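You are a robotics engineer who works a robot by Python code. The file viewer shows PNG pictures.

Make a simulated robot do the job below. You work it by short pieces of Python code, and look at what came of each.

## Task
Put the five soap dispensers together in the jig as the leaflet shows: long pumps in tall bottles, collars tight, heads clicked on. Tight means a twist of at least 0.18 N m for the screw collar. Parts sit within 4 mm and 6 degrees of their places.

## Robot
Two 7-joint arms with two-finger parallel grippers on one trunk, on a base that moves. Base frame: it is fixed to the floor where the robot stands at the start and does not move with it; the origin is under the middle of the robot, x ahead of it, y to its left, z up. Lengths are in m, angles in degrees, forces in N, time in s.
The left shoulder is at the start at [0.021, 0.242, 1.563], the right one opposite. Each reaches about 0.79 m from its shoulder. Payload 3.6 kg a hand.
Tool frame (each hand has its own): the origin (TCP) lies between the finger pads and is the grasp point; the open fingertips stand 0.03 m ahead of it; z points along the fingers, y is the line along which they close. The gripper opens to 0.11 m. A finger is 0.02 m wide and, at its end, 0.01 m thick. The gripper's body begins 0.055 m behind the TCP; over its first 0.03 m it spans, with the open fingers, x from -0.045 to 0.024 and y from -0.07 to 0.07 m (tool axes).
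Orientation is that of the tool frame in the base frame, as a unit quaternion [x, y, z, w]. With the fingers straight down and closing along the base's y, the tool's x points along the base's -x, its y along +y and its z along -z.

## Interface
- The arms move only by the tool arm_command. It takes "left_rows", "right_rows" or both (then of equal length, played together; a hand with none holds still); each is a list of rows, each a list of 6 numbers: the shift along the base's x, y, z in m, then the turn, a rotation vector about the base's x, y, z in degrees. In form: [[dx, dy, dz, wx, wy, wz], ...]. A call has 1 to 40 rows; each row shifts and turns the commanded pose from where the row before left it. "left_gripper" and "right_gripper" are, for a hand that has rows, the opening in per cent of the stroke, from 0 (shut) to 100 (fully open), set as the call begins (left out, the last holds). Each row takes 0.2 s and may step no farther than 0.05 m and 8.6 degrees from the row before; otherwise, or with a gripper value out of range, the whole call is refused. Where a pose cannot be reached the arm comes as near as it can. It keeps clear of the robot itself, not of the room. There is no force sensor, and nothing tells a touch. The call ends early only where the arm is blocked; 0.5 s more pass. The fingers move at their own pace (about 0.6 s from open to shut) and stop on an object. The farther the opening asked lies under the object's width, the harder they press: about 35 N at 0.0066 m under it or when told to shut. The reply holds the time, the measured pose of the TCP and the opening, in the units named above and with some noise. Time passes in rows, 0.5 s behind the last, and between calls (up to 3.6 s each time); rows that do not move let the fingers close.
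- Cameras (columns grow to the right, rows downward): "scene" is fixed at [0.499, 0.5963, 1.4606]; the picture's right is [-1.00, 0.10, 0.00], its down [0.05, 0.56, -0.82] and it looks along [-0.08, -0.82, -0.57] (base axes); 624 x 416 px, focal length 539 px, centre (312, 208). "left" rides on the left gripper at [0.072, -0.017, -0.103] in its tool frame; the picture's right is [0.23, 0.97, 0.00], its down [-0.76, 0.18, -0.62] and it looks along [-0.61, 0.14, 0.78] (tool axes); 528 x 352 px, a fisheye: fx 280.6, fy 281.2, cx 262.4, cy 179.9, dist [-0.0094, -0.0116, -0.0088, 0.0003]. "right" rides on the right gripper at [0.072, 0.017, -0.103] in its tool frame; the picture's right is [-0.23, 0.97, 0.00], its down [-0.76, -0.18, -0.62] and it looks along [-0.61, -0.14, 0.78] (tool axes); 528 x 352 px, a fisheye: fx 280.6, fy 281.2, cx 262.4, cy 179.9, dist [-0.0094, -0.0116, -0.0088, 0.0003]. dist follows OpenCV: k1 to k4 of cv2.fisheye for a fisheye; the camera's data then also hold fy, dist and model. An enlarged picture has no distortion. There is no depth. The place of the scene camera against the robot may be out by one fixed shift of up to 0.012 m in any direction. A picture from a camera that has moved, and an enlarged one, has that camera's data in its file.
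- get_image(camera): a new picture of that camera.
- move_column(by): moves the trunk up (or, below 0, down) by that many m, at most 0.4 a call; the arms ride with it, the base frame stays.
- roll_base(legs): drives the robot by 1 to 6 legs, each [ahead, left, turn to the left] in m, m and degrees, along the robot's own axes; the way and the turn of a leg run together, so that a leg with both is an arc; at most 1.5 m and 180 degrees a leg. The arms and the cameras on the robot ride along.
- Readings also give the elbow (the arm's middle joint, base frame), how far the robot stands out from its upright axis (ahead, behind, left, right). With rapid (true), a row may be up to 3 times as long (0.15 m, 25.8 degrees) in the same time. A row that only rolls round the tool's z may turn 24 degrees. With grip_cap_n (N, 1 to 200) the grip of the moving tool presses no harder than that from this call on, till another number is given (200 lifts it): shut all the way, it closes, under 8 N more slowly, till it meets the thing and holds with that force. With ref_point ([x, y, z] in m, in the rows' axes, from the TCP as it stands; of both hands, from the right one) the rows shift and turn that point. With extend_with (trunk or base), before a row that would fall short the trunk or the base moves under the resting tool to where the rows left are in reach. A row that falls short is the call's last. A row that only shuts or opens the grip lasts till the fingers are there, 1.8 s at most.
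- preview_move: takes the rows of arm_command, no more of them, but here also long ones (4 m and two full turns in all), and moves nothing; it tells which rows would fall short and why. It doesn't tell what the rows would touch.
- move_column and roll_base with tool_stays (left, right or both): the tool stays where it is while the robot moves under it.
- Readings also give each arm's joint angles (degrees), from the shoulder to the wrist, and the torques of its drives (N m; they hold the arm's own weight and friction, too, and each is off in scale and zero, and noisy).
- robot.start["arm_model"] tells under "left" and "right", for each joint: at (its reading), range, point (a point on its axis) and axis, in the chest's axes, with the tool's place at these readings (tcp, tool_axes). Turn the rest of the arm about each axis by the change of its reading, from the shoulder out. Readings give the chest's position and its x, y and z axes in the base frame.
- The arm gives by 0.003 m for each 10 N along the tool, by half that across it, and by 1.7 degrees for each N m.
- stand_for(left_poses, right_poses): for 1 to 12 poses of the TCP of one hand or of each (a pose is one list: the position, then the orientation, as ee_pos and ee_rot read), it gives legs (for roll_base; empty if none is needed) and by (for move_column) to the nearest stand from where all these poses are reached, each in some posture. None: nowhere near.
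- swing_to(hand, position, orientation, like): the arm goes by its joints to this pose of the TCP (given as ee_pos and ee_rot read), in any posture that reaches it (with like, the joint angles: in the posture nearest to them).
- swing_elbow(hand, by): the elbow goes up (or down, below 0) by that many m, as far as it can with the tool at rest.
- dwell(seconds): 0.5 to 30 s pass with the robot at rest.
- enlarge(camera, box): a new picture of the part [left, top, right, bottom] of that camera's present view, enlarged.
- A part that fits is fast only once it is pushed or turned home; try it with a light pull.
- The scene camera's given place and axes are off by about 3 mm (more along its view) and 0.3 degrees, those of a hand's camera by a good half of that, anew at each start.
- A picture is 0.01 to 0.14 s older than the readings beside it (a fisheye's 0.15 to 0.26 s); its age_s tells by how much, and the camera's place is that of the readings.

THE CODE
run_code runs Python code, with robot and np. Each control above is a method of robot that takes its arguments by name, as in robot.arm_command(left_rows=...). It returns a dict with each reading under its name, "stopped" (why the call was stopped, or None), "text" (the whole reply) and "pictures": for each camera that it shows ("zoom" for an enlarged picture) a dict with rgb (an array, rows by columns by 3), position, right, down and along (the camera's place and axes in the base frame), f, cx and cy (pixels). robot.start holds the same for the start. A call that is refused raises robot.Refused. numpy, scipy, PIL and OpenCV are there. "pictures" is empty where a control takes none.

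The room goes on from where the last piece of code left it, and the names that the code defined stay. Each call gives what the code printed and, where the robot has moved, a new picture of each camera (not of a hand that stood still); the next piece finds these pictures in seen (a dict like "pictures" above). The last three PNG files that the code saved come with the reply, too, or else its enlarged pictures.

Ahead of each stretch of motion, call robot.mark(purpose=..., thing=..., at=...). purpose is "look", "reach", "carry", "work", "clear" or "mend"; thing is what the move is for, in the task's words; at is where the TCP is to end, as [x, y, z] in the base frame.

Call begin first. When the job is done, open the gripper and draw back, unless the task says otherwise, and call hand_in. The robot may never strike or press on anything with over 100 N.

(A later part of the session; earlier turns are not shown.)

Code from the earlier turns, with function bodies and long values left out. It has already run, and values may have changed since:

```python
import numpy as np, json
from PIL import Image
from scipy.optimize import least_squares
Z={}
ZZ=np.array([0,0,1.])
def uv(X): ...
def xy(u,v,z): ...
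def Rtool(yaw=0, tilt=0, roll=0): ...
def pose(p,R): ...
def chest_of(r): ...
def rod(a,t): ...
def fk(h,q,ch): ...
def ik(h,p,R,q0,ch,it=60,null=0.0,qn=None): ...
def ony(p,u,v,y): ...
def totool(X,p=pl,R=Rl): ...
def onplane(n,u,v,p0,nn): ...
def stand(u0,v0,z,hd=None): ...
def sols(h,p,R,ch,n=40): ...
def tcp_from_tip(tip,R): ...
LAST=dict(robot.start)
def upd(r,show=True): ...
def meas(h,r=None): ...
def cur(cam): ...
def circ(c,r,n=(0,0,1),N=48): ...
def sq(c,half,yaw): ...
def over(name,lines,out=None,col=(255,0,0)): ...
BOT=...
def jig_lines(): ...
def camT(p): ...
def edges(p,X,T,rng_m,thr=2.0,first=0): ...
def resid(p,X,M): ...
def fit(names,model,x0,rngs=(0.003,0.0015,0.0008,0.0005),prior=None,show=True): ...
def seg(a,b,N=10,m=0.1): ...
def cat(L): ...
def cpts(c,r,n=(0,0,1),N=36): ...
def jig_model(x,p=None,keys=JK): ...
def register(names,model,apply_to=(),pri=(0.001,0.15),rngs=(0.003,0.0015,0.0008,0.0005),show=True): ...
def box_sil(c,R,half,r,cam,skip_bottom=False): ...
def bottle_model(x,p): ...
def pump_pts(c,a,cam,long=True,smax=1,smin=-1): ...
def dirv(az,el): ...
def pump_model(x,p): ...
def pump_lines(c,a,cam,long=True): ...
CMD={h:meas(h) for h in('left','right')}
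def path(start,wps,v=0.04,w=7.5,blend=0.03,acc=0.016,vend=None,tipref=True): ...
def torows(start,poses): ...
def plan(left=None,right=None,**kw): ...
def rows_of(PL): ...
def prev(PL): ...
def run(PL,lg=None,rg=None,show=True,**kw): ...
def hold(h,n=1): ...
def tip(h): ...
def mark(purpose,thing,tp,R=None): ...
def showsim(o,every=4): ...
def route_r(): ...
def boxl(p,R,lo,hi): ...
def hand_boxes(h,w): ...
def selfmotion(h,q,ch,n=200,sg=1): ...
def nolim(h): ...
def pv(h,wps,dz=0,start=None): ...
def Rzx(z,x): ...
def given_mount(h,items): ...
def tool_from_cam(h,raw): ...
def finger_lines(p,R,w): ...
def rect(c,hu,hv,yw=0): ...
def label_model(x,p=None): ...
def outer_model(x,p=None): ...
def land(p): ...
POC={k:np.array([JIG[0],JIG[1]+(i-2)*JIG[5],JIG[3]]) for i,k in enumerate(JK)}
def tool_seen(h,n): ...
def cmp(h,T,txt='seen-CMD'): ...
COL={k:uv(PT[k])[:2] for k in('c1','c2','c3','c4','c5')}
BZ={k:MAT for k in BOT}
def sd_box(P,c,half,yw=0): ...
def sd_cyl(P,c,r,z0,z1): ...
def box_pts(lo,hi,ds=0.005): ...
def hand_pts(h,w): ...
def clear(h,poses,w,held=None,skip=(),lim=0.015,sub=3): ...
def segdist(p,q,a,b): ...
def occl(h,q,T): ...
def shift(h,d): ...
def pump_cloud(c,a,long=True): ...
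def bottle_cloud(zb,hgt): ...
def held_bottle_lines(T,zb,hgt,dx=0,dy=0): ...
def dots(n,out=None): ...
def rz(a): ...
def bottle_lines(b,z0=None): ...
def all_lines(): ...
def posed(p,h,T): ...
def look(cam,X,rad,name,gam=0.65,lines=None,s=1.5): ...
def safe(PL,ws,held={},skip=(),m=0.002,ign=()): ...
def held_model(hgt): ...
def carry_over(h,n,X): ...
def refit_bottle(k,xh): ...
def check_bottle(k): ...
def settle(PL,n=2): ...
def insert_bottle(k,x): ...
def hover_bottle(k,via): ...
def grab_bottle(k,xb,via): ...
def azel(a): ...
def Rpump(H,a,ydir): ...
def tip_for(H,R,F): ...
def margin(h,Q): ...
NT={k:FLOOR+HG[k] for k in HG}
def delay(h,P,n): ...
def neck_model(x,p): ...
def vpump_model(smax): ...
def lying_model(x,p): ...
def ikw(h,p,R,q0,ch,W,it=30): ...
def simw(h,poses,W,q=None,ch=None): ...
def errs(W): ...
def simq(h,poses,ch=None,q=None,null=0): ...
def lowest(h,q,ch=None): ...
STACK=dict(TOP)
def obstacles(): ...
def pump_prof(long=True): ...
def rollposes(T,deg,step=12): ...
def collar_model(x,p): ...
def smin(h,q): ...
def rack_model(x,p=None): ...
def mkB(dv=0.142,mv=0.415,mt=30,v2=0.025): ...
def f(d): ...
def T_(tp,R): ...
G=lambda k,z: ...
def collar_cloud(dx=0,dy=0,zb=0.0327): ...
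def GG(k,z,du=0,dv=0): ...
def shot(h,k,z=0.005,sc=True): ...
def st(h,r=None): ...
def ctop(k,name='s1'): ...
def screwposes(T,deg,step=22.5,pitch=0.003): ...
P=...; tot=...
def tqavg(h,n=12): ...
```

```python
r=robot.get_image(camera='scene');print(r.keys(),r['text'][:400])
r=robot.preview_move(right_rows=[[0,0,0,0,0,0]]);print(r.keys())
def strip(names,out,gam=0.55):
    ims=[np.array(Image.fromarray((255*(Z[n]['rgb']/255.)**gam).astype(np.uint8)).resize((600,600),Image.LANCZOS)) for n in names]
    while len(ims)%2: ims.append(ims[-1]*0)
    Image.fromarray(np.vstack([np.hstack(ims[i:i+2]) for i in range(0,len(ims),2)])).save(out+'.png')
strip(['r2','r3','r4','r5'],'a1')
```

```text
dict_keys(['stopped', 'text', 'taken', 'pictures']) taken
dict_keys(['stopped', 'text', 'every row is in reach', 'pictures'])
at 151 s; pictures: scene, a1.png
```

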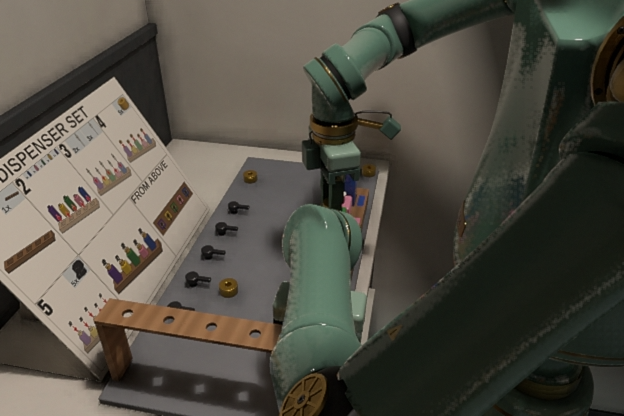

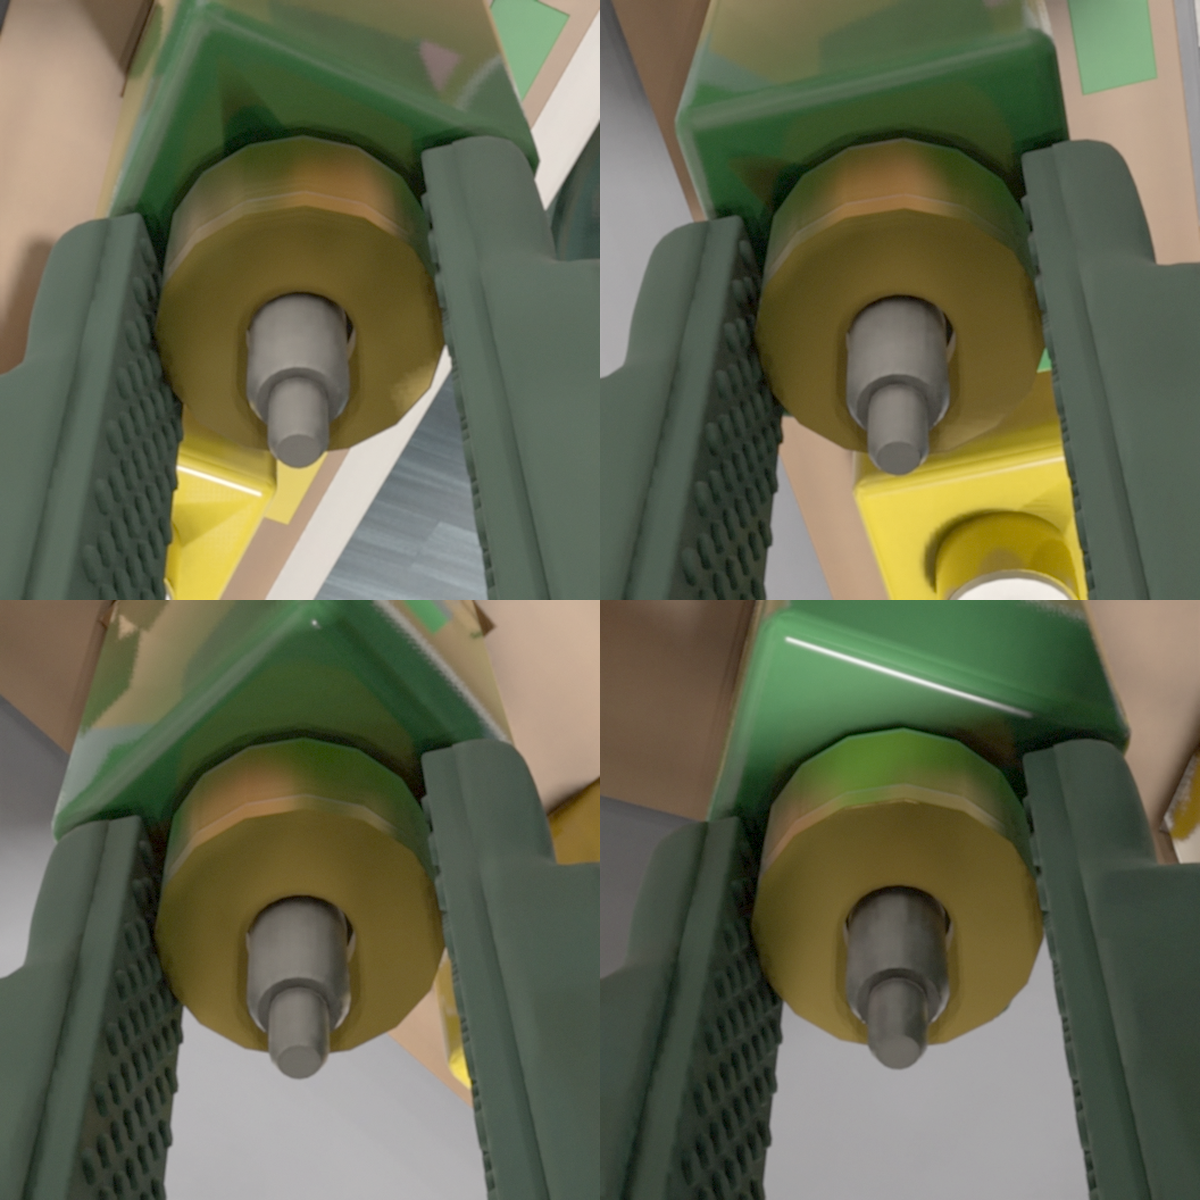

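```python
def dw(h,n=2):
    A=[LAST[h+'_joint torques'][6]]
    for i in range(n):
        r=robot.dwell(seconds=0.5);upd(r,False);A.append(r[h+'_joint torques'][6])
    print('tq7',A,'mean %.3f'%np.mean(A));return np.mean(A)
P={'right':[CMD['right']]+rollposes(CMD['right'],-15,7.5)}
r=run(P,rg=0,show=False,grip_cap_n=27);tot+=15;st('right');dw('right')
look('right',G('g',0.0),0.03,'r6');strip(['r5','r6'],'a1')
look('scene',xy(0.405,-0.06,0.93),0.13,'s1',lines=all_lines())
```

```text
t 152.1 ztip 0.9715 err [0.7 0.2 1.3] rot [ 0.14 -0.08  0.47] w 0.0291 q7 108.0 tq1 12.52 tq4 2.76 tq7 0.33 elb [ 0.34  -0.26   1.178]
tq7 [0.33, 0.28, 0.22] mean 0.277
at 153 s; pictures: scene, right, a1.png, s1.png
```

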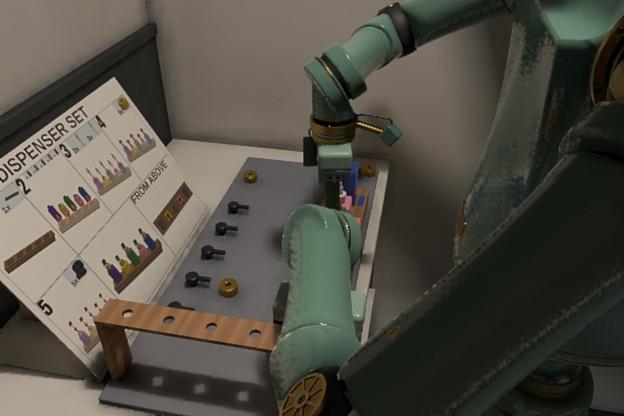

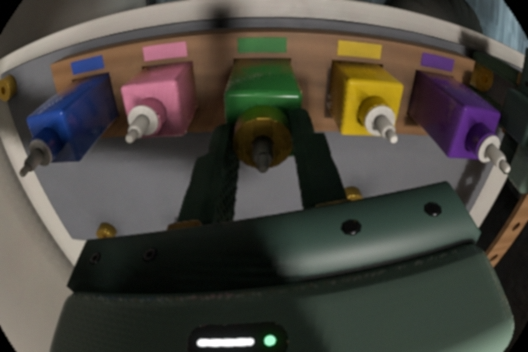

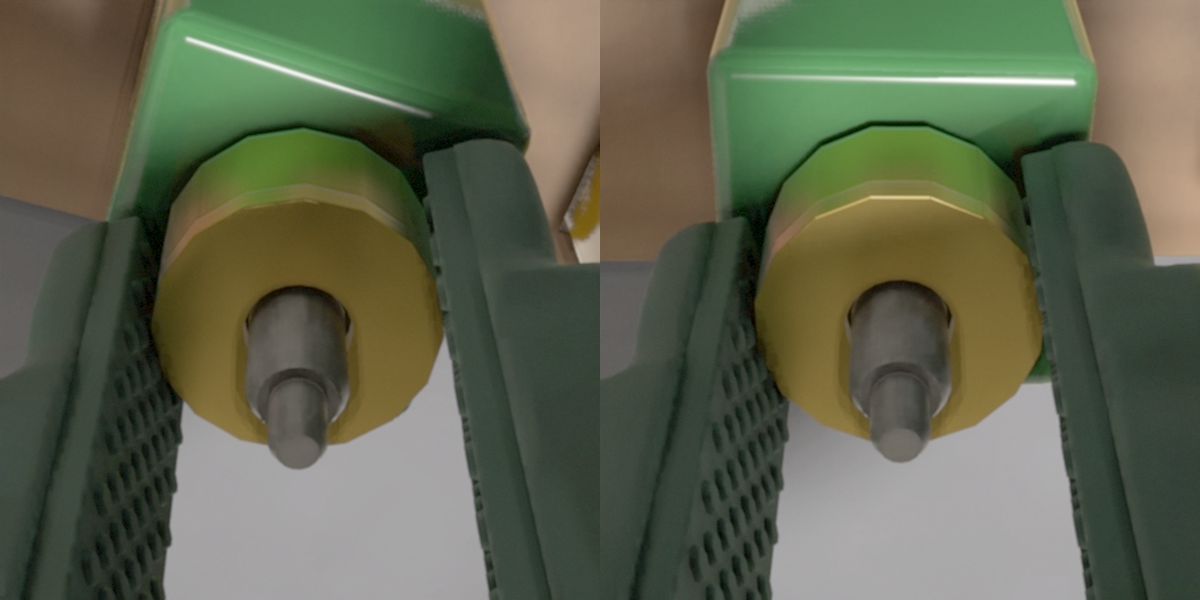

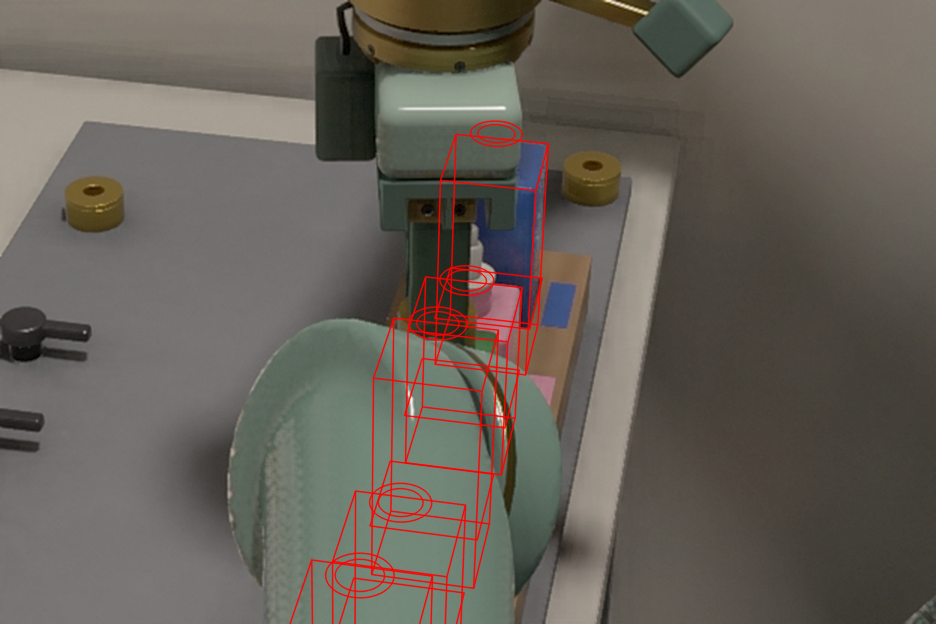

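```python
COLTOP=[(0.0148,0.005,-0.011),(0.0052,0.015),(0.003,0.0245)]
STACK['g']=list(COLTOP)
def yaw_of(h): return np.degrees((CMD[h][1]*Rtool(0).inv()).as_rotvec())[2]
print(yaw_of('right'),LAST['right_joint angles'])
def chain(h,T,q,segs,lab=''):
    for nm,wp in segs:
        P=path(T,wp) if isinstance(wp,list) else rollposes(T,wp,12)
        S=simq(h,P,q=q);q=S[-1][0];T=P[-1];Q=np.array([s[0] for s in S])
        print('  ',nm,len(P),np.round(q).astype(int),'elbow',np.round(S[-1][3],3),'v range %.3f %.3f'%(min(s[3][1] for s in S),max(s[3][1] for s in S)),'err %.4f'%max(s[1] for s in S),'marg',margin(h,Q).min().round())
    return T,q
tr=tip('right');R0_=CMD['right'][1]
c3=COL['c3'];c1=COL['c1']
for yw in(60,90):
    print('yaw',yw)
    T,q=chain('right',CMD['right'],LAST['right_joint angles'],[
     ('to c3',[(tr+ZZ*0.045,R0_),(xy(0.53,-0.11,1.0),Rtool(yw*0.6)),(xy(*c3,0.92),Rtool(yw)),(xy(*c3,0.8647),Rtool(yw))]),
     ('to pink',[(xy(*c3,0.91),Rtool(yw)),(xy(0.48,-0.08,1.0),Rtool(100)),(G('p',0.045),Rtool(110)),(G('p',-0.005),Rtool(110))]),
     ('s1',-140),('b',315),('s2',-315),('b',315),('s3',-315)])
```

```text
12.50000000000004 [58.6, 33.4, -80.1, 119.2, 99.6, -116.6, 108.1]
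yaw 60
   to c3 14 [ 51  27 -47  47  78 -95 -22] elbow [ 0.338 -0.234  1.157] v range -0.303 -0.234 err 0.0000 marg 22.0
   to pink 12 [  40   43  -62  122   94 -121   -2] elbow [ 0.267 -0.306  1.144] v range -0.312 -0.239 err 0.0000 marg 19.0
   s1 12 [  43   44  -66  122   94 -118  137] elbow [ 0.274 -0.311  1.155] v range -0.311 -0.307 err 0.0000 marg 22.0
   b 27 [  17   26  -32  122  102 -159 -170] elbow [ 0.205 -0.233  1.06 ] v range -0.311 -0.233 err 0.0000 marg 2.0
   s2 27 [  33   40  -53  122   95 -130  138] elbow [ 0.251 -0.294  1.12 ] v range -0.294 -0.238 err 0.0000 marg 8.0
   b 27 [  18   27  -34  122  101 -156 -171] elbow [ 0.209 -0.239  1.064] v range -0.293 -0.239 err 0.0000 marg 1.0
   s3 27 [  33   40  -54  122   95 -129  138] elbow [ 0.252 -0.295  1.122] v range -0.295 -0.244 err 0.0000 marg 11.0
yaw 90
   to c3 16 [ 51  26 -43  47  76 -96 -52] elbow [ 0.337 -0.231  1.153] v range -0.300 -0.231 err 0.0000 marg 22.0
   to pink 12 [  38   42  -59  122   95 -124   -2] elbow [ 0.262 -0.303  1.137] v range -0.309 -0.236 err 0.0000 marg 19.0
   s1 12 [  41   44  -64  122   94 -120  138] elbow [ 0.27  -0.309  1.149] v range -0.309 -0.304 err 0.0000 marg 22.0
   b 27 [  17   24  -31  122  104 -162 -169] elbow [ 0.202 -0.227  1.056] v range -0.308 -0.227 err 0.0000 marg 2.0
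   s2 27 [  32   40  -53  122   96 -130  139] elbow [ 0.25  -0.293  1.118] v range -0.293 -0.233 err 0.0000 marg 5.0
   b 27 [  18   26  -33  122  102 -158 -171] elbow [ 0.206 -0.234  1.06 ] v range -0.292 -0.234 err 0.0000 marg 1.0
   s3 27 [  33   40  -53  122   95 -129  138] elbow [ 0.251 -0.294  1.12 ] v range -0.294 -0.240 err 0.0000 marg 9.0
at 153 s; pictures: none, as the robot has not moved
```

```python
ch0=chest_of(LAST);print(ch0)
def chs(du=0,dv=0,dz=0):
    return (ch0[0]+xy(du,dv,dz)-xy(0,0,0),)+tuple(ch0[1:])
q0=np.array([17,26,-32,122,102,-159,-150.])
for du,dv,dz in[(0,0,0),(0,0,0.06),(0,0,0.12),(0,0,-0.06),(0,0.05,0),(-0.06,0,0),(-0.1,0,0),(-0.06,0.04,0)]:
    ch=chs(du,dv,dz);out=[]
    for k in 'bp':
        T=T_(G(k,-0.005),Rtool(270));q=simq('right',[T]*3,ch,q0)[-1][0]
        lo=lowest('right',q,ch);q=lo[0];v0=lo[3][1]
        P=rollposes(T,-300,12);S=simq('right',P,ch,q);v1=S[-1][3][1]
        P2=rollposes(P[-1],300,12);S2=simq('right',P2,ch,S[-1][0]);S3=simq('right',P,ch,S2[-1][0])
        out.append('%s low %.3f fwd %.3f fwd2 %.3f q %s'%(k,v0,v1,S3[-1][3][1],np.round(q).astype(int)))
    print(du,dv,dz,' | '.join(out))
```

```text
(array([0.1241, 0.0974, 1.3325]), array([[ 0.9536,  0.2974,  0.0468],
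       [-0.2971,  0.9547, -0.0146],
       [-0.049 ,  0.    ,  0.9988]]))
0 0 0 b low -0.279 fwd -0.353 fwd2 -0.355 q [  14   34  -20  126  116 -164 -157] | p low -0.223 fwd -0.291 fwd2 -0.292 q [  16   23  -30  122  105 -164 -153]
0 0 0.06 b low -0.240 fwd -0.163 fwd2 -0.353 q [  10   26  -19  119  103 -164 -163] | p low -0.300 fwd -0.258 fwd2 -0.260 q [  36   42  -66  114   82 -109 -172]
0 0 0.12 b low -0.213 fwd -0.344 fwd2 -0.344 q [   9   21  -21  110   95 -164 -164] | p low -0.289 fwd -0.290 fwd2 -0.290 q [  63   39 -109  104   75  -73 -172]
0 0 -0.06 b low -0.322 fwd -0.376 fwd2 -0.376 q [  27   45  -28  130  134 -164 -143] | p low -0.272 fwd -0.326 fwd2 -0.327 q [  32   34  -41  127  126 -164 -135]
0 0.05 0 b low -0.238 fwd -0.321 fwd2 -0.322 q [   9   35   -9  124  115 -164 -167] | p low -0.188 fwd -0.264 fwd2 -0.265 q [  11   26  -20  123  105 -164 -162]
-0.06 0 0 b low -0.252 fwd -0.333 fwd2 -0.334 q [  23   29  -20  113  112 -164 -164] | p low -0.186 fwd -0.259 fwd2 -0.260 q [  22   16  -25  109  100 -164 -163]
-0.1 0 0 b low -0.226 fwd -0.311 fwd2 -0.312 q [  28   23  -19  103  107 -164 -171] | p low -0.154 fwd -0.156 fwd2 -0.168 q [  26   10  -20   99   93 -164 -171]
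-0.06 0.04 0 b low -0.223 fwd -0.308 fwd2 -0.310 q [  20   30  -13  112  112 -164 -171] | p low -0.163 fwd -0.240 fwd2 -0.242 q [  20   19  -19  110  100 -164 -169]
at 153 s; pictures: none, as the robot has not moved
```

```python
for du,dv,dz in[(0,0,0),(0,0,0.05),(0,0,0.10),(0,0,0.14),(0,0,0.18),(0,0.04,0.10)]:
    ch=chs(du,dv,dz);out=[]
    for k in 'bp':
        T=T_(G(k,-0.005),Rtool(180));q=simq('right',[T]*3,ch,np.array([17,26,-32,122,102,-159,-70.]))[-1][0]
        lo=lowest('right',q,ch);q=lo[0];sm=selfmotion('right',q,ch,n=80,sg=1)
        P=rollposes(T,-210,12);S=simq('right',P,ch,q);v1=S[-1][3][1]
        out.append('%s low %.3f fwd210 %.3f outermost %.3f q %s'%(k,lo[3][1],v1,min(s[3][1] for s in sm),np.round(q).astype(int)))
    print(du,dv,dz,' | '.join(out))
print({k:v for k,v in LAST.items() if k not in('pictures','text')})
```

```text
0 0 0 b low -0.279 fwd210 -0.344 outermost -0.373 q [  14   34  -20  126  116 -164  -67] | p low -0.223 fwd210 -0.281 outermost -0.322 q [  16   23  -30  122  105 -164  -63]
0 0 0.05 b low -0.199 fwd210 -0.239 outermost -0.365 q [   5   17   -8  120   94 -164  -88] | p low -0.104 fwd210 0.001 outermost -0.097 q [   3    0  -11  115   65 -155 -103]
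0 0 0.1 b low -0.110 fwd210 -0.002 outermost -0.103 q [   1   -1    3  113   57 -144 -127] | p low -0.107 fwd210 -0.007 outermost -0.100 q [   0    0  -11  108   49 -133 -120]
0 0 0.14 b low -0.109 fwd210 -0.011 outermost -0.101 q [  -1   -1    4  107   46 -129 -137] | p low -0.109 fwd210 -0.009 outermost -0.102 q [   0    1  -11  100   41 -120 -128]
0 0 0.18 b low -0.111 fwd210 -0.014 outermost -0.104 q [  -1    0    3   99   39 -117 -144] | p low -0.108 fwd210 0.003 outermost -0.101 q [   0    0  -11   92   35 -109 -134]
0 0.04 0.1 b low -0.074 fwd210 0.029 outermost -0.067 q [   2   -1   11  112   57 -144 -134] | p low -0.071 fwd210 0.030 outermost -0.063 q [   0    0   -4  109   49 -133 -127]
{'stopped': None, 't': 153.1, 'left_ee_pos': [0.4379, 0.1254, 0.8959], 'left_ee_rot': [0.805, 0.594, 0.002, 0.0], 'left_grip_width': 0.0291, 'left_joint angles': [50.1, 34.3, -89.4, 111.6, -162.1, 98.4, 140.2], 'left_joint torques': [6.74, 1.33, 5.34, 2.31, -0.3, 0.16, -0.11], 'left_elbow': [0.4518, 0.4126, 1.148], 'right_ee_pos': [0.3943, -0.0996, 1.0016], 'right_ee_rot': [0.04, 0.999, 0.001, 0.001], 'right_grip_width': 0.029, 'right_joint angles': [58.6, 33.4, -80.1, 119.2, 99.6, -116.6, 108.1], 'right_joint torques': [12.23, 1.35, 6.99, 3.18, 0.03, 0.08, 0.22], 'right_elbow': [0.2506, -0.3466, 1.1802], 'trunk travel left (down, up)': [-0.446, 0.317], 'robot x, y, heading': [0.1061, 0.105, -17.4], 'stands out': [0.393, 0.311, 0.453, 0.454], 'chest position': [0.1241, 0.0974, 1.3325], 'chest axes': [[0.9536, -0.2971, -0.049], [0.2974, 0.9547, 0.0], [0.0468, -0.0146, 0.9988]], 'arm_model': {'left': {'at': [77.98, 3.85, -105.42, 92.1, -129.28, 88.8, -114.38], 'range': [[-66.0, 170.0], [-23.0, 147.0], [-147.0, 147.0], [2.0, 144.0], [-164.0, 164.0], [-164.0, 164.0], [-172.0, 172.0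]], 'point': [[0.0195, 0.1739, 0.0002], [0.0195, 0.2419, 0.0002], [0.1109, 0.2482, -0.0192], [0.3243, 0.2348, -0.0725], [0.3501, 0.1469, -0.1033], [0.3447, -0.0418, -0.1553], [0.3449, -0.0418, -0.2103]], 'axis': [[0.0, -1.0, 0.0001], [0.2079, 0.0001, 0.9781], [-0.9759, -0.0671, 0.2075], [-0.2179, 0.2652, -0.9393], [0.0277, 0.9637, 0.2656], [0.7872, 0.358, 0.5021], [-0.0026, 0.0003, 1.0]], 'slides': [False, False, False, False, False, False, False], 'tcp': [0.3452, -0.0419, -0.3453], 'tool_axes': [[-1.0, -0.0005, -0.0026], [-0.0005, 1.0, -0.0003], [0.0026, -0.0003, -1.0]], 'ax': array([[ 0.    , -1.    ,  0.0001],
       [ 0.2079,  0.0001,  0.9781],
       [-0.9759, -0.0671,  0.2075],
       [-0.2179,  0.2652, -0.9393],
       [ 0.0277,  0.9637,  0.2656],
       [ 0.7872,  0.358 ,  0.5021],
       [-0.0026,  0.0003,  1.    ]]), 'T': array([[-1.    , -0.0005,  0.0026],
       [-0.0005,  1.    , -0.0003],
       [-0.0026, -0.0003, -1.    ]]), 'pt': array([[ 0.0195,  0.1739,  0.0002],
       [ 0.0195,  0.2419,  0.0002],
       [ 0.1109,  0.2482, -0.0192],
       [ 0.3243,  0.2348, -0.0725],
       [ 0.3501,  0.1469, -0.1033],
       [ 0.3447, -0.0418, -0.1553],
       [ 0.3449, -0.0418, -0.2103]]), 'rg': array([[ -66.,  170.],
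       [ -23.,  147.],
       [-147.,  147.],
       [   2.,  144.],
       [-164.,  164.],
       [-164.,  164.],
       [-172.,  172.]])}, 'right': {'at': [-4.38, 3.69, 25.86, 120.42, 79.52, -163.22, 50.75], 'range': [[-66.0, 170.0], [-23.0, 147.0], [-147.0, 147.0], [2.0, 144.0], [-164.0, 164.0], [-164.0, 164.0], [-172.0, 172.0]], 'point': [[0.0195, -0.1735, 0.0003], [0.0195, -0.2415, 0.0003], [0.0124, -0.2475, -0.0928], [0.0221, -0.2743, -0.3113], [0.1085, -0.3139, -0.2937], [0.2679, -0.3811, -0.2019], [0.268, -0.3811, -0.2569]], 'axis': [[0.0, -1.0, 0.0001], [-0.9971, 0.0, 0.0761], [-0.0759, -0.0645, -0.995], [-0.4305, -0.898, 0.091], [0.814, -0.3427, 0.469], [0.6714, -0.5479, -0.4991], [0.0016, -0.0001, -1.0]], 'slides': [False, False, False, False, False, False, False], 'tcp': [0.2682, -0.3811, -0.3919], 'tool_axes': [[-1.0, -0.0001, -0.0016], [-0.0001, 1.0, -0.0001], [0.0016, -0.0001, -1.0]], 'ax': array([[ 0.    , -1.    ,  0.0001],
       [-0.9971,  0.    ,  0.0761],
       [-0.0759, -0.0645, -0.995 ],
       [-0.4305, -0.898 ,  0.091 ],
       [ 0.814 , -0.3427,  0.469 ],
       [ 0.6714, -0.5479, -0.4991],
       [ 0.0016, -0.0001, -1.    ]]), 'T': array([[-1.    , -0.0001,  0.0016],
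       [-0.0001,  1.    , -0.0001],
       [-0.0016, -0.0001, -1.    ]]), 'pt': array([[ 0.0195, -0.1735,  0.0003],
       [ 0.0195, -0.2415,  0.0003],
       [ 0.0124, -0.2475, -0.0928],
       [ 0.0221, -0.2743, -0.3113],
       [ 0.1085, -0.3139, -0.2937],
       [ 0.2679, -0.3811, -0.2019],
       [ 0.268 , -0.3811, -0.2569]]), 'rg': array([[ -66.,  170.],
       [ -23.,  147.],
       [-147.,  147.],
       [   2.,  144.],
       [-164.,  164.],
       [-164.,  164.],
       [-172.,  172.]])}, 'left_x': {'at': [77.98, 3.85, -105.42, 92.1, -129.28, 88.8, -114.38], 'range': [[-66.0, 170.0], [-23.0, 147.0], [-147.0, 147.0], [2.0, 144.0], [-164.0, 164.0], [-164.0, 164.0], [-172.0, 172.0]], 'point': [[0.0195, 0.1739, 0.0002], [0.0195, 0.2419, 0.0002], [0.1109, 0.2482, -0.0192], [0.3243, 0.2348, -0.0725], [0.3501, 0.1469, -0.1033], [0.3447, -0.0418, -0.1553], [0.3449, -0.0418, -0.2103]], 'axis': [[0.0, -1.0, 0.0001], [0.2079, 0.0001, 0.9781], [-0.9759, -0.0671, 0.2075], [-0.2179, 0.2652, -0.9393], [0.0277, 0.9637, 0.2656], [0.7872, 0.358, 0.5021], [-0.0026, 0.0003, 1.0]], 'slides': [False, False, False, False, False, False, False], 'tcp': [0.3452, -0.0419, -0.3453], 'tool_axes': [[-1.0, -0.0005, -0.0026], [-0.0005, 1.0, -0.0003], [0.0026, -0.0003, -1.0]], 'ax': array([[ 0.    , -1.    ,  0.0001],
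       [ 0.2079,  0.0001,  0.9781],
       [-0.9759, -0.0671,  0.2075],
       [-0.2179,  0.2652, -0.9393],
       [ 0.0277,  0.9637,  0.2656],
       [ 0.7872,  0.358 ,  0.5021],
       [-0.0026,  0.0003,  1.    ]]), 'T': array([[-1.    , -0.0005,  0.0026],
       [-0.0005,  1.    , -0.0003],
       [-0.0026, -0.0003, -1.    ]]), 'pt': array([[ 0.0195,  0.1739,  0.0002],
       [ 0.0195,  0.2419,  0.0002],
       [ 0.1109,  0.2482, -0.0192],
       [ 0.3243,  0.2348, -0.0725],
       [ 0.3501,  0.1469, -0.1033],
       [ 0.3447, -0.0418, -0.1553],
       [ 0.3449, -0.0418, -0.2103]]), 'rg': array([[-400.,  400.],
       [-400.,  400.],
       [-400.,  400.],
       [-400.,  400.],
       [-400.,  400.],
       [-400.,  400.],
       [-400.,  400.]])}}, 'taken': '', 'left hand out of reach, approached as far as the arm can': 'row 7 (row 7: joint 3, 5 at its end (1 is at the shoulder); short by 0.004 m and 2.0 degrees)', "left joints allow a turn about the tool's z of": [360.0, -30.0], "right joints allow a turn about the tool's z of": [60.0, -290.0], 'right hand out of reach, approached as far as the arm can': 'row 1'}
at 153 s; pictures: none, as the robot has not moved
```

```python
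tr=tip('right');R0_=CMD['right'][1];RC3=Rtool(80);h3=xy(*c3,0.905)
P1={'right':delay('right',path(CMD['right'],[(tr+ZZ*0.045,rz(8)*R0_,0.03)],vend=0.02),1)}
if safe(P1,{'right':45}):
    mark('clear','collar on the green bottle',tr+ZZ*0.045,R0_);run(P1,rg=45,grip_cap_n=200)
    P2=settle(plan(right=[(xy(0.54,-0.08,1.0),Rtool(50)),(xy(c3[0]-0.003,c3[1]+0.008,0.935),RC3),(h3,RC3,0.025)]),1)
    S=simq('right',P2['right']);print(min(s[3][1] for s in S))
    if safe(P2,{'right':45}):
        mark('reach','collar for the pink bottle',h3,RC3);run(P2)
        look('right',xy(*c3,0.875),0.03,'r1',lines=[circ(xy(*c3,0.8777),0.0146)])
        look('scene',G('g',0.0),0.04,'s1',lines=[circ(G('g',0.005),0.0146)])
        xc=fit(['r1'],collar_model,[*c3,0.8777],prior=[1,1,0.0003])
```

```text
preview {'right': 4} every row is in reach
clear right {'fing-Bg': (np.float64(4.7), 0), 'fing-Tg': (np.float64(7.4), 2)}
right t 154.6 tip [0.4066 0.0207 1.0145] err mm [ 0.9 -0.7 -0.7] deg [-0.29 -0.22 -0.08] w 0.0452 
    q [65.8, 33.8, -80.3, 122.9, 108.8, -120.1, 106.2] tq [12.13, 0.48, 6.42, 2.11, 0.09, -0.11, 0.03] elbow [ 0.356 -0.263  1.208] chest z 1.3325
-0.2841858846015632
preview {'right': 13} every row is in reach
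clear right {'fing-Tg': (np.float64(8.5), 1)}
right t 157.5 tip [ 0.6177 -0.2082  0.9044] err mm [ 0.2  1.1 -0.6] deg [-0.08 -0.09 -0.02] w 0.0452 
    q [54.5, 31.9, -52.4, 55.5, 86.8, -100.3, -34.3] tq [15.47, 4.73, 4.74, 3.52, -0.1, 0.0, 0.02] elbow [ 0.338 -0.257  1.176] chest z 1.3344
fit ['r1'] [ 0.6187 -0.2113  0.8742] n 87 inl 0.98 med 0.07mm
at 157 s; pictures: scene, right, r1.png, s1.png
```

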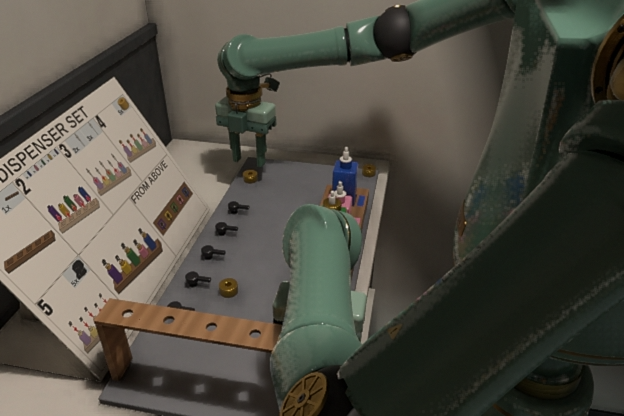

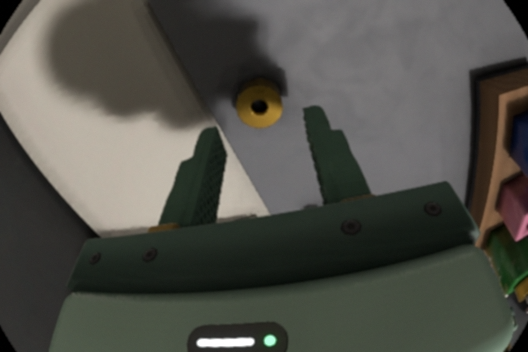

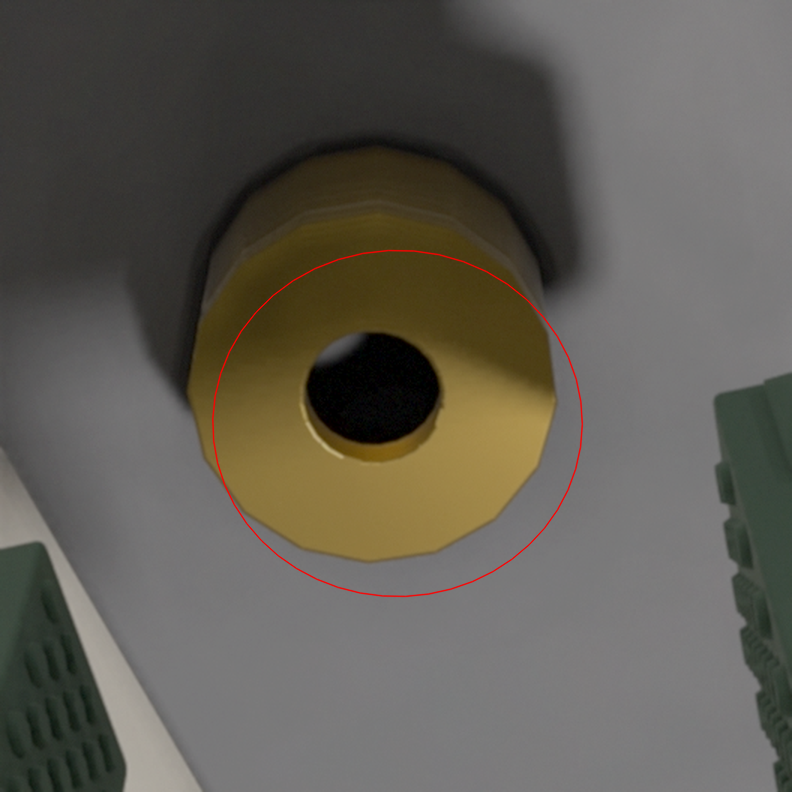

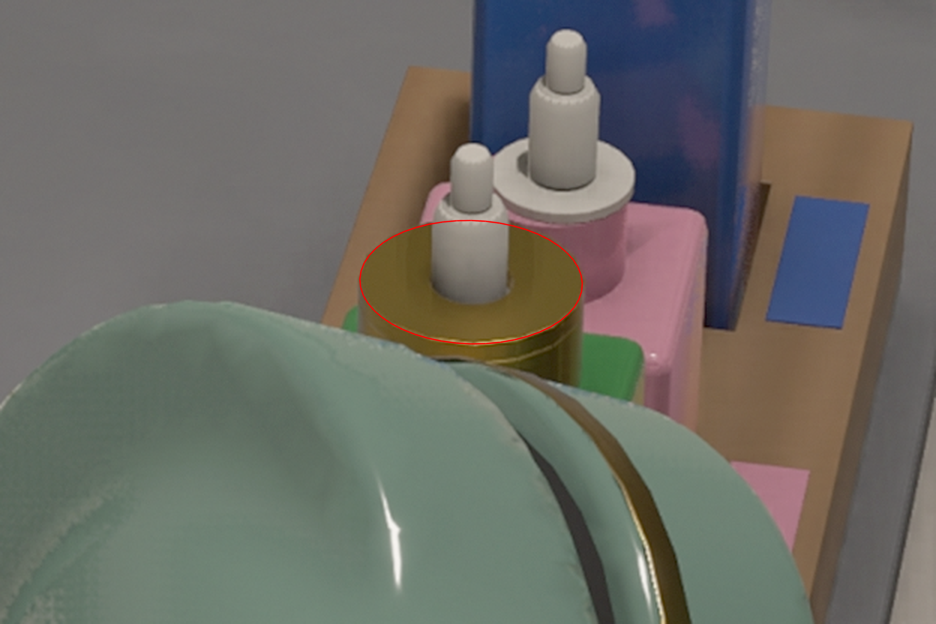

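```python
look('scene',xy(*c3,0.895),0.05,'s1')
xs=fit(['s1'],collar_model,[*c3,0.8777],prior=[1,1,0.00003])
p,R=CMD['right']
over('s1',finger_lines(p,R,0.0452)+[circ(xy(*xs),0.0146)])
for z in(0.8777,0.8765,0.875):
    fit(['r1'],collar_model,[0.6187,-0.2113,z],prior=[1,1,0.00001])
```

```text
fit ['s1'] [ 0.6169 -0.2094  0.8777] n 87 inl 0.86 med 0.14mm
fit ['r1'] [ 0.618  -0.2129  0.8777] n 87 inl 0.64 med 0.23mm
fit ['r1'] [ 0.6183 -0.2124  0.8765] n 87 inl 0.86 med 0.17mm
fit ['r1'] [ 0.6186 -0.2116  0.875 ] n 87 inl 0.98 med 0.07mm
at 157 s; pictures: s1.png
```

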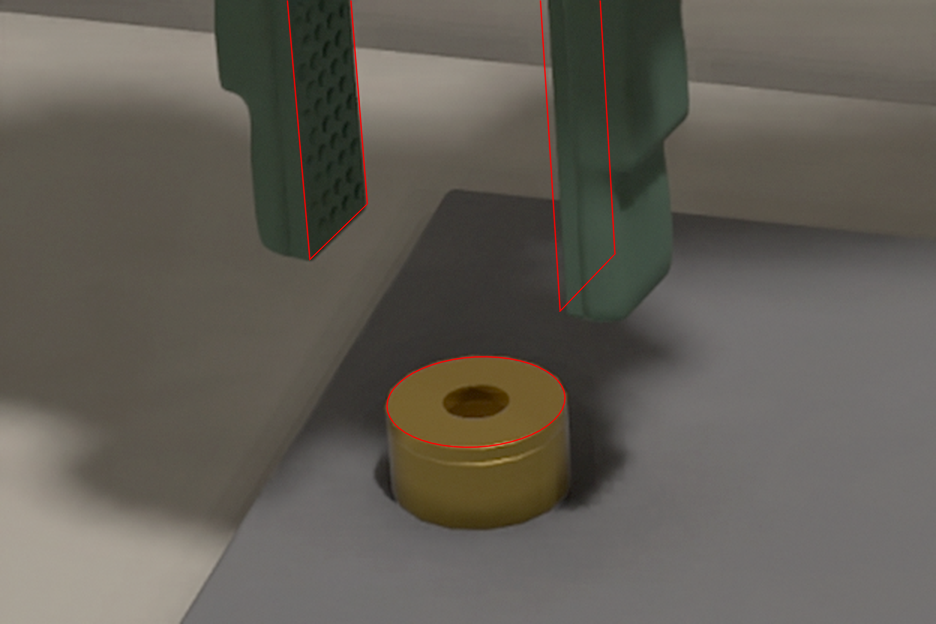

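```python
g3=xy(0.6183,-0.2120,0.8640)
P=plan(right=[(g3+ZZ*0.02,RC3,0.016),(g3,RC3,0.014)])
if safe(P,{'right':45},skip=('c3',),ign=('fing-mat',)):
    mark('reach','collar for the pink bottle',g3,RC3);r=run(P)
    if not r.get('stopped') and np.linalg.norm(meas('right')[0]-CMD['right'][0])<0.0035:
        r=run(hold('right',1),rg=0)
        p,R=CMD['right'];look('right',xy(*c3,0.875),0.03,'r1',lines=[circ(p+R.apply([0,0,0.017]),0.0146),circ(p+R.apply([0,0,0.017]),0.0055)])
```

```text
preview {'right': 4} every row is in reach
clear right {'fing-mat': (np.float64(2.0), 3)}
right t 158.7 tip [ 0.6169 -0.2115  0.8646] err mm [-1.4  0.6  0.6] deg [-0.08 -0.09 -0.02] w 0.0452 
    q [53.4, 28.1, -52.6, 46.3, 82.2, -92.3, -41.8] tq [15.51, 4.57, 4.17, 3.56, -0.05, -0.04, 0.04] elbow [ 0.342 -0.24   1.167] chest z 1.3344
right t 159.5 tip [ 0.617  -0.2119  0.8647] err mm [-1.4  0.2  0.7] deg [-0.08 -0.09 -0.02] w 0.0289 
    q [53.4, 28.2, -52.6, 46.2, 82.2, -92.3, -41.9] tq [15.2, 3.93, 4.19, 2.57, 0.01, -0.25, -0.05] elbow [ 0.342 -0.24   1.167] chest z 1.3344
at 160 s; pictures: scene, right, r1.png
```

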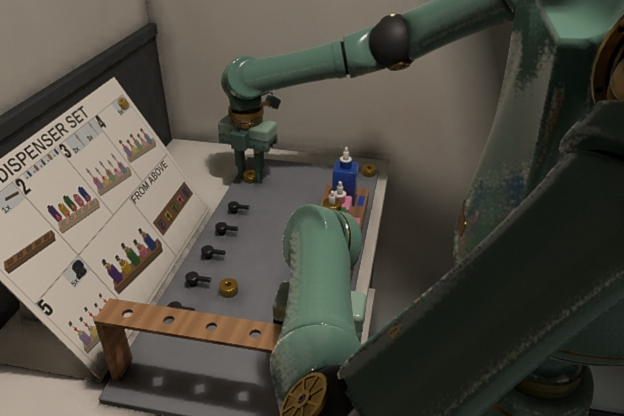

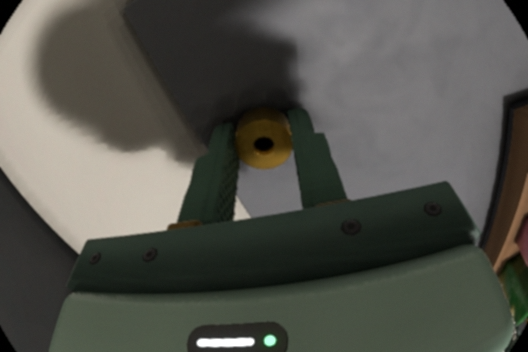

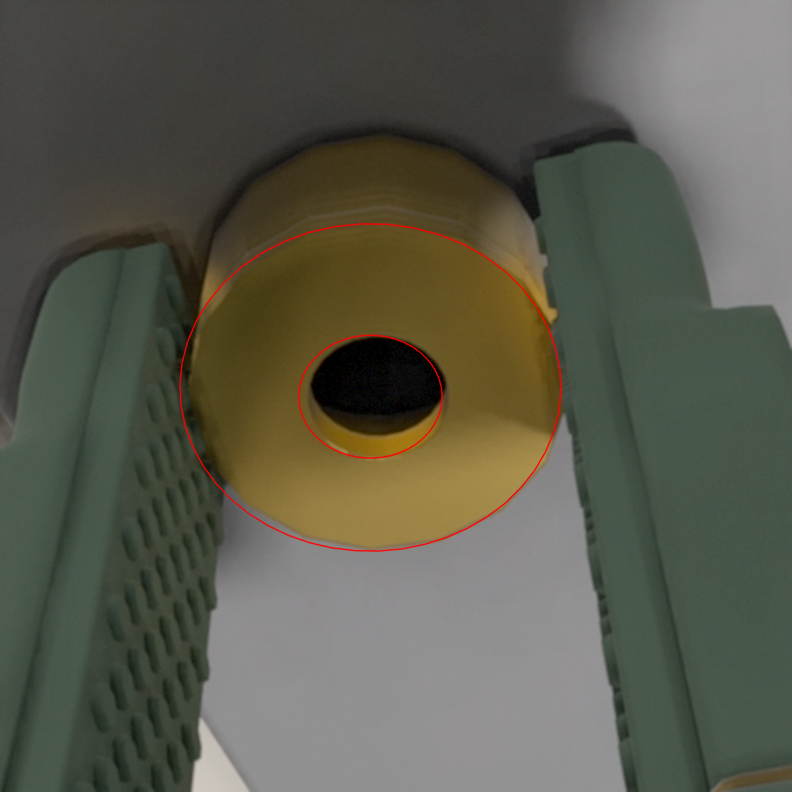

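```python
COL.pop('c3');RP=Rtool(120);tr=tip('right')
P=settle(plan(right=[(tr+np.array([0,0,0.035]),RC3,0.03),(xy(0.50,-0.085,0.995),Rtool(104)),(GG('p',0.048,0.008,0),Rtool(118)),(G('p',0.033),RP,0.02)]),1)
S=simq('right',P['right']);print(min(s[3][1] for s in S),np.round(S[-1][0]))
def hovshot(h,k,sc=True):
    p,R=CMD[h];C=p+R.apply([0,0,0.017])
    L=[circ(C,0.0146),circ(C,0.0055),circ(C-ZZ*0.0157,0.0146),circ(G(k,0.002),0.01025),circ(G(k,0),0.011)]+bottle_lines(BOT[k],BZ[k])[1:]
    look(h,G(k,0.022),0.04,'r1',lines=L)
    if sc: look('scene',G(k,0.022),0.04,'s1',lines=L)
if safe(P,{'right':29},{'right':collar_cloud()},ign=('held-mat','fing-mat')):
    mark('carry','collar onto the pink bottle',G('p',0.033),RP);r=run(P);hovshot('right','p')
```

```text
-0.3176177829112473 [  50.   46.  -68.  125.  102. -120.   -7.]
preview {'right': 12} every row is in reach
clear right {'fing-mat': (np.float64(5.6), 0), 'held-mat': (np.float64(2.9), 0), 'held-Tp': (np.float64(13.1), 10), 'fing-Tp': (np.float64(14.3), 10)}
right t 162.2 tip [ 0.4061 -0.0545  0.9836] err mm [ 1.1 -1.8 -0.9] deg [ 0.4   0.09 -0.04] w 0.0289 
    q [47.8, 45.4, -64.8, 125.5, 102.8, -123.0, -6.8] tq [10.41, 3.25, 5.78, 3.08, -0.05, -0.07, -0.03] elbow [ 0.287 -0.317  1.176] chest z 1.3317
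at 162 s; pictures: scene, right, r1.png, s1.png
```

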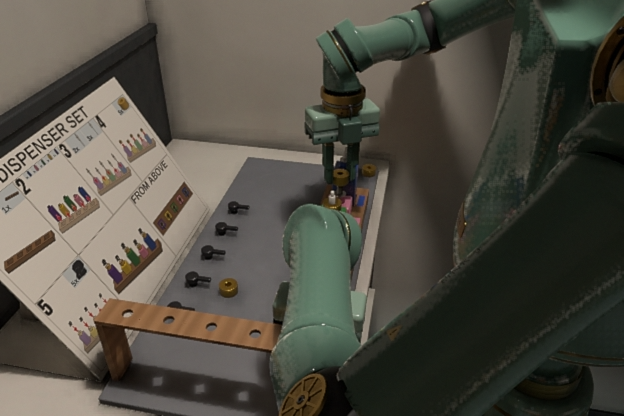

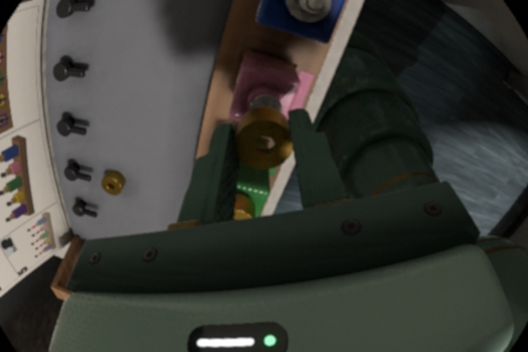

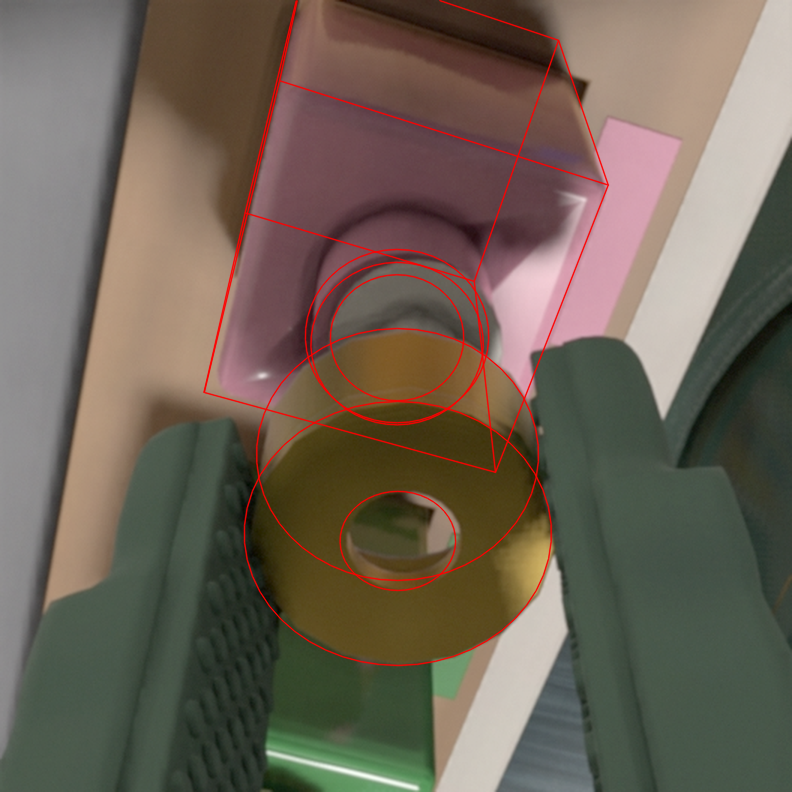

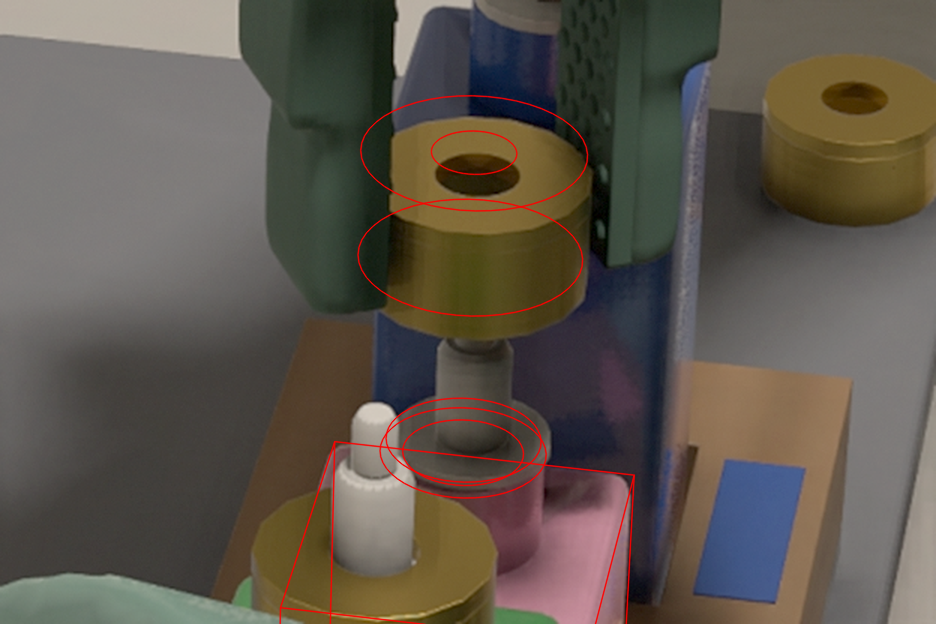

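```python
def flange_model(x,p): return cat([cpts(xy(*x[:3]),0.01025,N=48)])
def joint(h,k,sname='s1',hname='r1',z0=-0.002):
    p,R=CMD[h];C=uv(p+R.apply([0,0,0.017]))
    cs=fit([sname],collar_model,C+[0,0,z0],prior=[1,0.0001,1])
    ch=fit([hname],collar_model,C,prior=[0.002,0.002,0.002])
    fs=fit([sname],flange_model,[*POC[k][:2],NT[k]+0.002],rngs=(0.002,0.001,0.0005),prior=[1,1,0.00003])
    fh=fit([hname],flange_model,fs,rngs=(0.0025,0.0015,0.0008,0.0005),prior=[1,1,0.00003])
    c=uv(Z[hname]['position']);dn=fh-c;dn/=np.linalg.norm(dn);s0=uv(Z[sname]['position']);ds=cs-s0;ds/=np.linalg.norm(ds)
    def f(d):
        a_=fs-d-c;b_=ch+d-s0
        return np.r_[a_-dn*(a_@dn),b_-ds*(b_@ds),d*0.1]
    s=least_squares(f,np.zeros(3));print('tool offset',np.round(s.x*1000,2),'res',np.round(s.fun[:6]*1000,2),'collar',ch+s.x,'in hand',np.round(R.inv().apply(xy(*ch)-p)*1000,2),'pump',fs,'pocket',POC[k])
    over(hname,[circ(xy(*fh),0.01025),circ(xy(*ch),0.0146)]);over(sname,[circ(xy(*fs),0.01025),circ(xy(*cs),0.0146)])
    return s.x,ch+s.x,fs
d,Cc,Fp=joint('right','p')
```

```text
fit ['s1'] [ 0.4045 -0.053   0.9942] n 81 inl 0.96 med 0.09mm
fit ['r1'] [ 0.4042 -0.0521  0.9958] n 84 inl 0.96 med 0.06mm
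fit ['s1'] [ 0.4041 -0.0546  0.9535] n 43 inl 0.86 med 0.10mm
fit ['r1'] [ 0.4031 -0.0538  0.9535] n 38 inl 0.95 med 0.04mm
tool offset [ 0.52 -0.28 -1.24] res [ 0.3   0.05 -0.02  0.29  0.05 -0.01] collar [ 0.4047 -0.0524  0.9945] in hand [-1.16  0.35 18.73] pump [ 0.4041 -0.0546  0.9535] pocket [ 0.4051 -0.053   0.8947]
at 162 s; pictures: r1.png, s1.png
```

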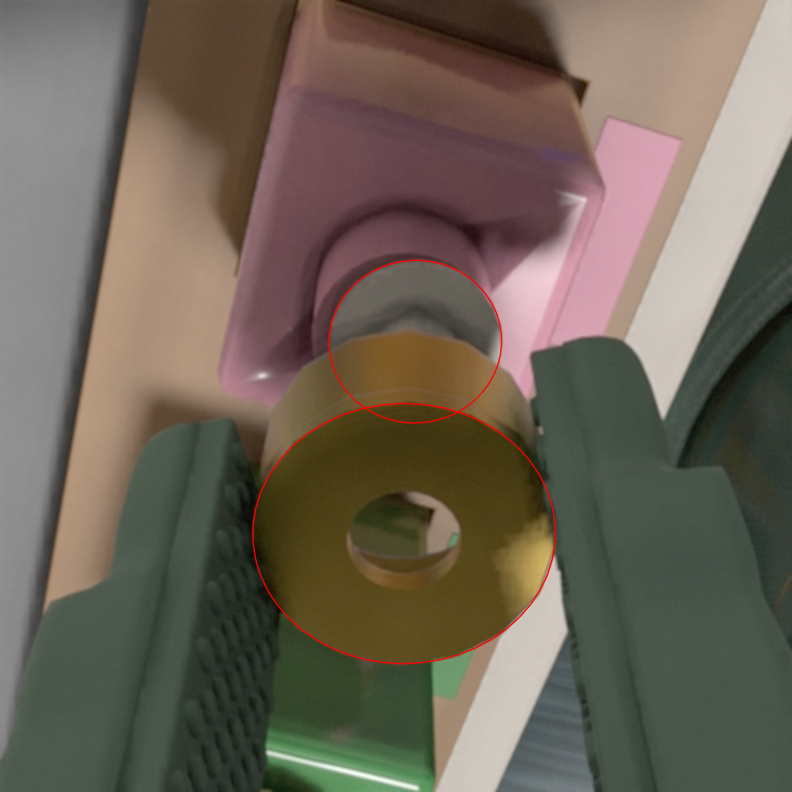

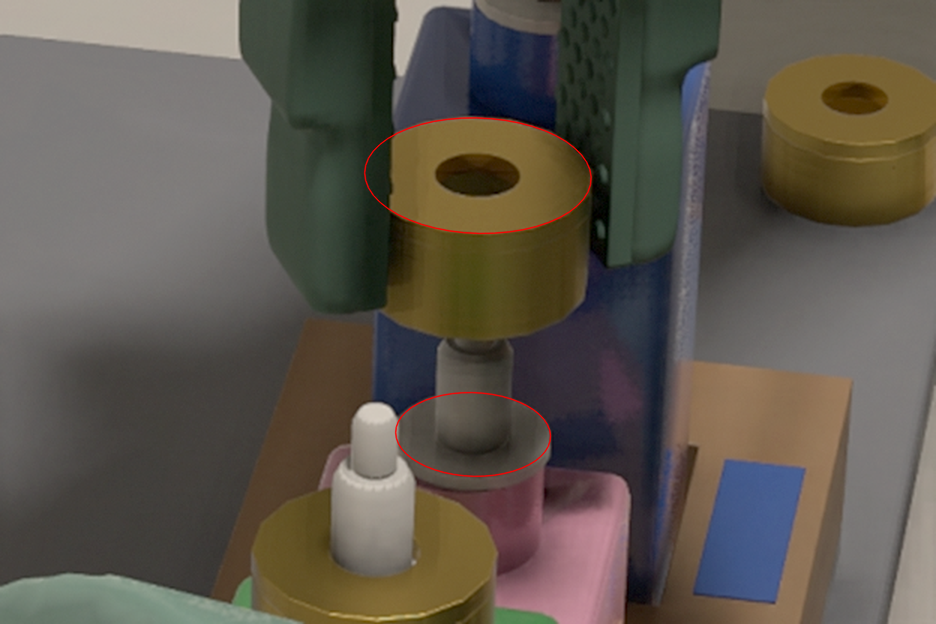

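```python
P=plan(right=[(GG('p',0.022,0.0,-0.0016),RP,0.012),(GG('p',0.008,0.0,-0.0015),RP,0.008),(GG('p',-0.002,0.0003,-0.0010),RP,0.005)])
if safe(P,{'right':29}):
    mark('carry','collar onto the pink bottle',GG('p',-0.002),RP);r=run(P,show=False);st('right');shot('right','p')
    ctop('p')
```

```text
preview {'right': 6} every row is in reach
clear right {'fing-Tp': (np.float64(3.6), 4), 'fing-Bp': (np.float64(3.2), 5)}
t 163.7 ztip 0.9526 err [ 0.5 -1.1  3.1] rot [ 0.3   0.13 -0.04] w 0.0289 q7 -12.0 tq1 8.54 tq4 3.0 tq7 -0.04 elb [ 0.272 -0.31   1.156]
fit ['s1'] [ 0.4049 -0.0529  0.9628] n 76 inl 0.92 med 0.08mm
at 164 s; pictures: scene, right, r1.png, s1.png
```

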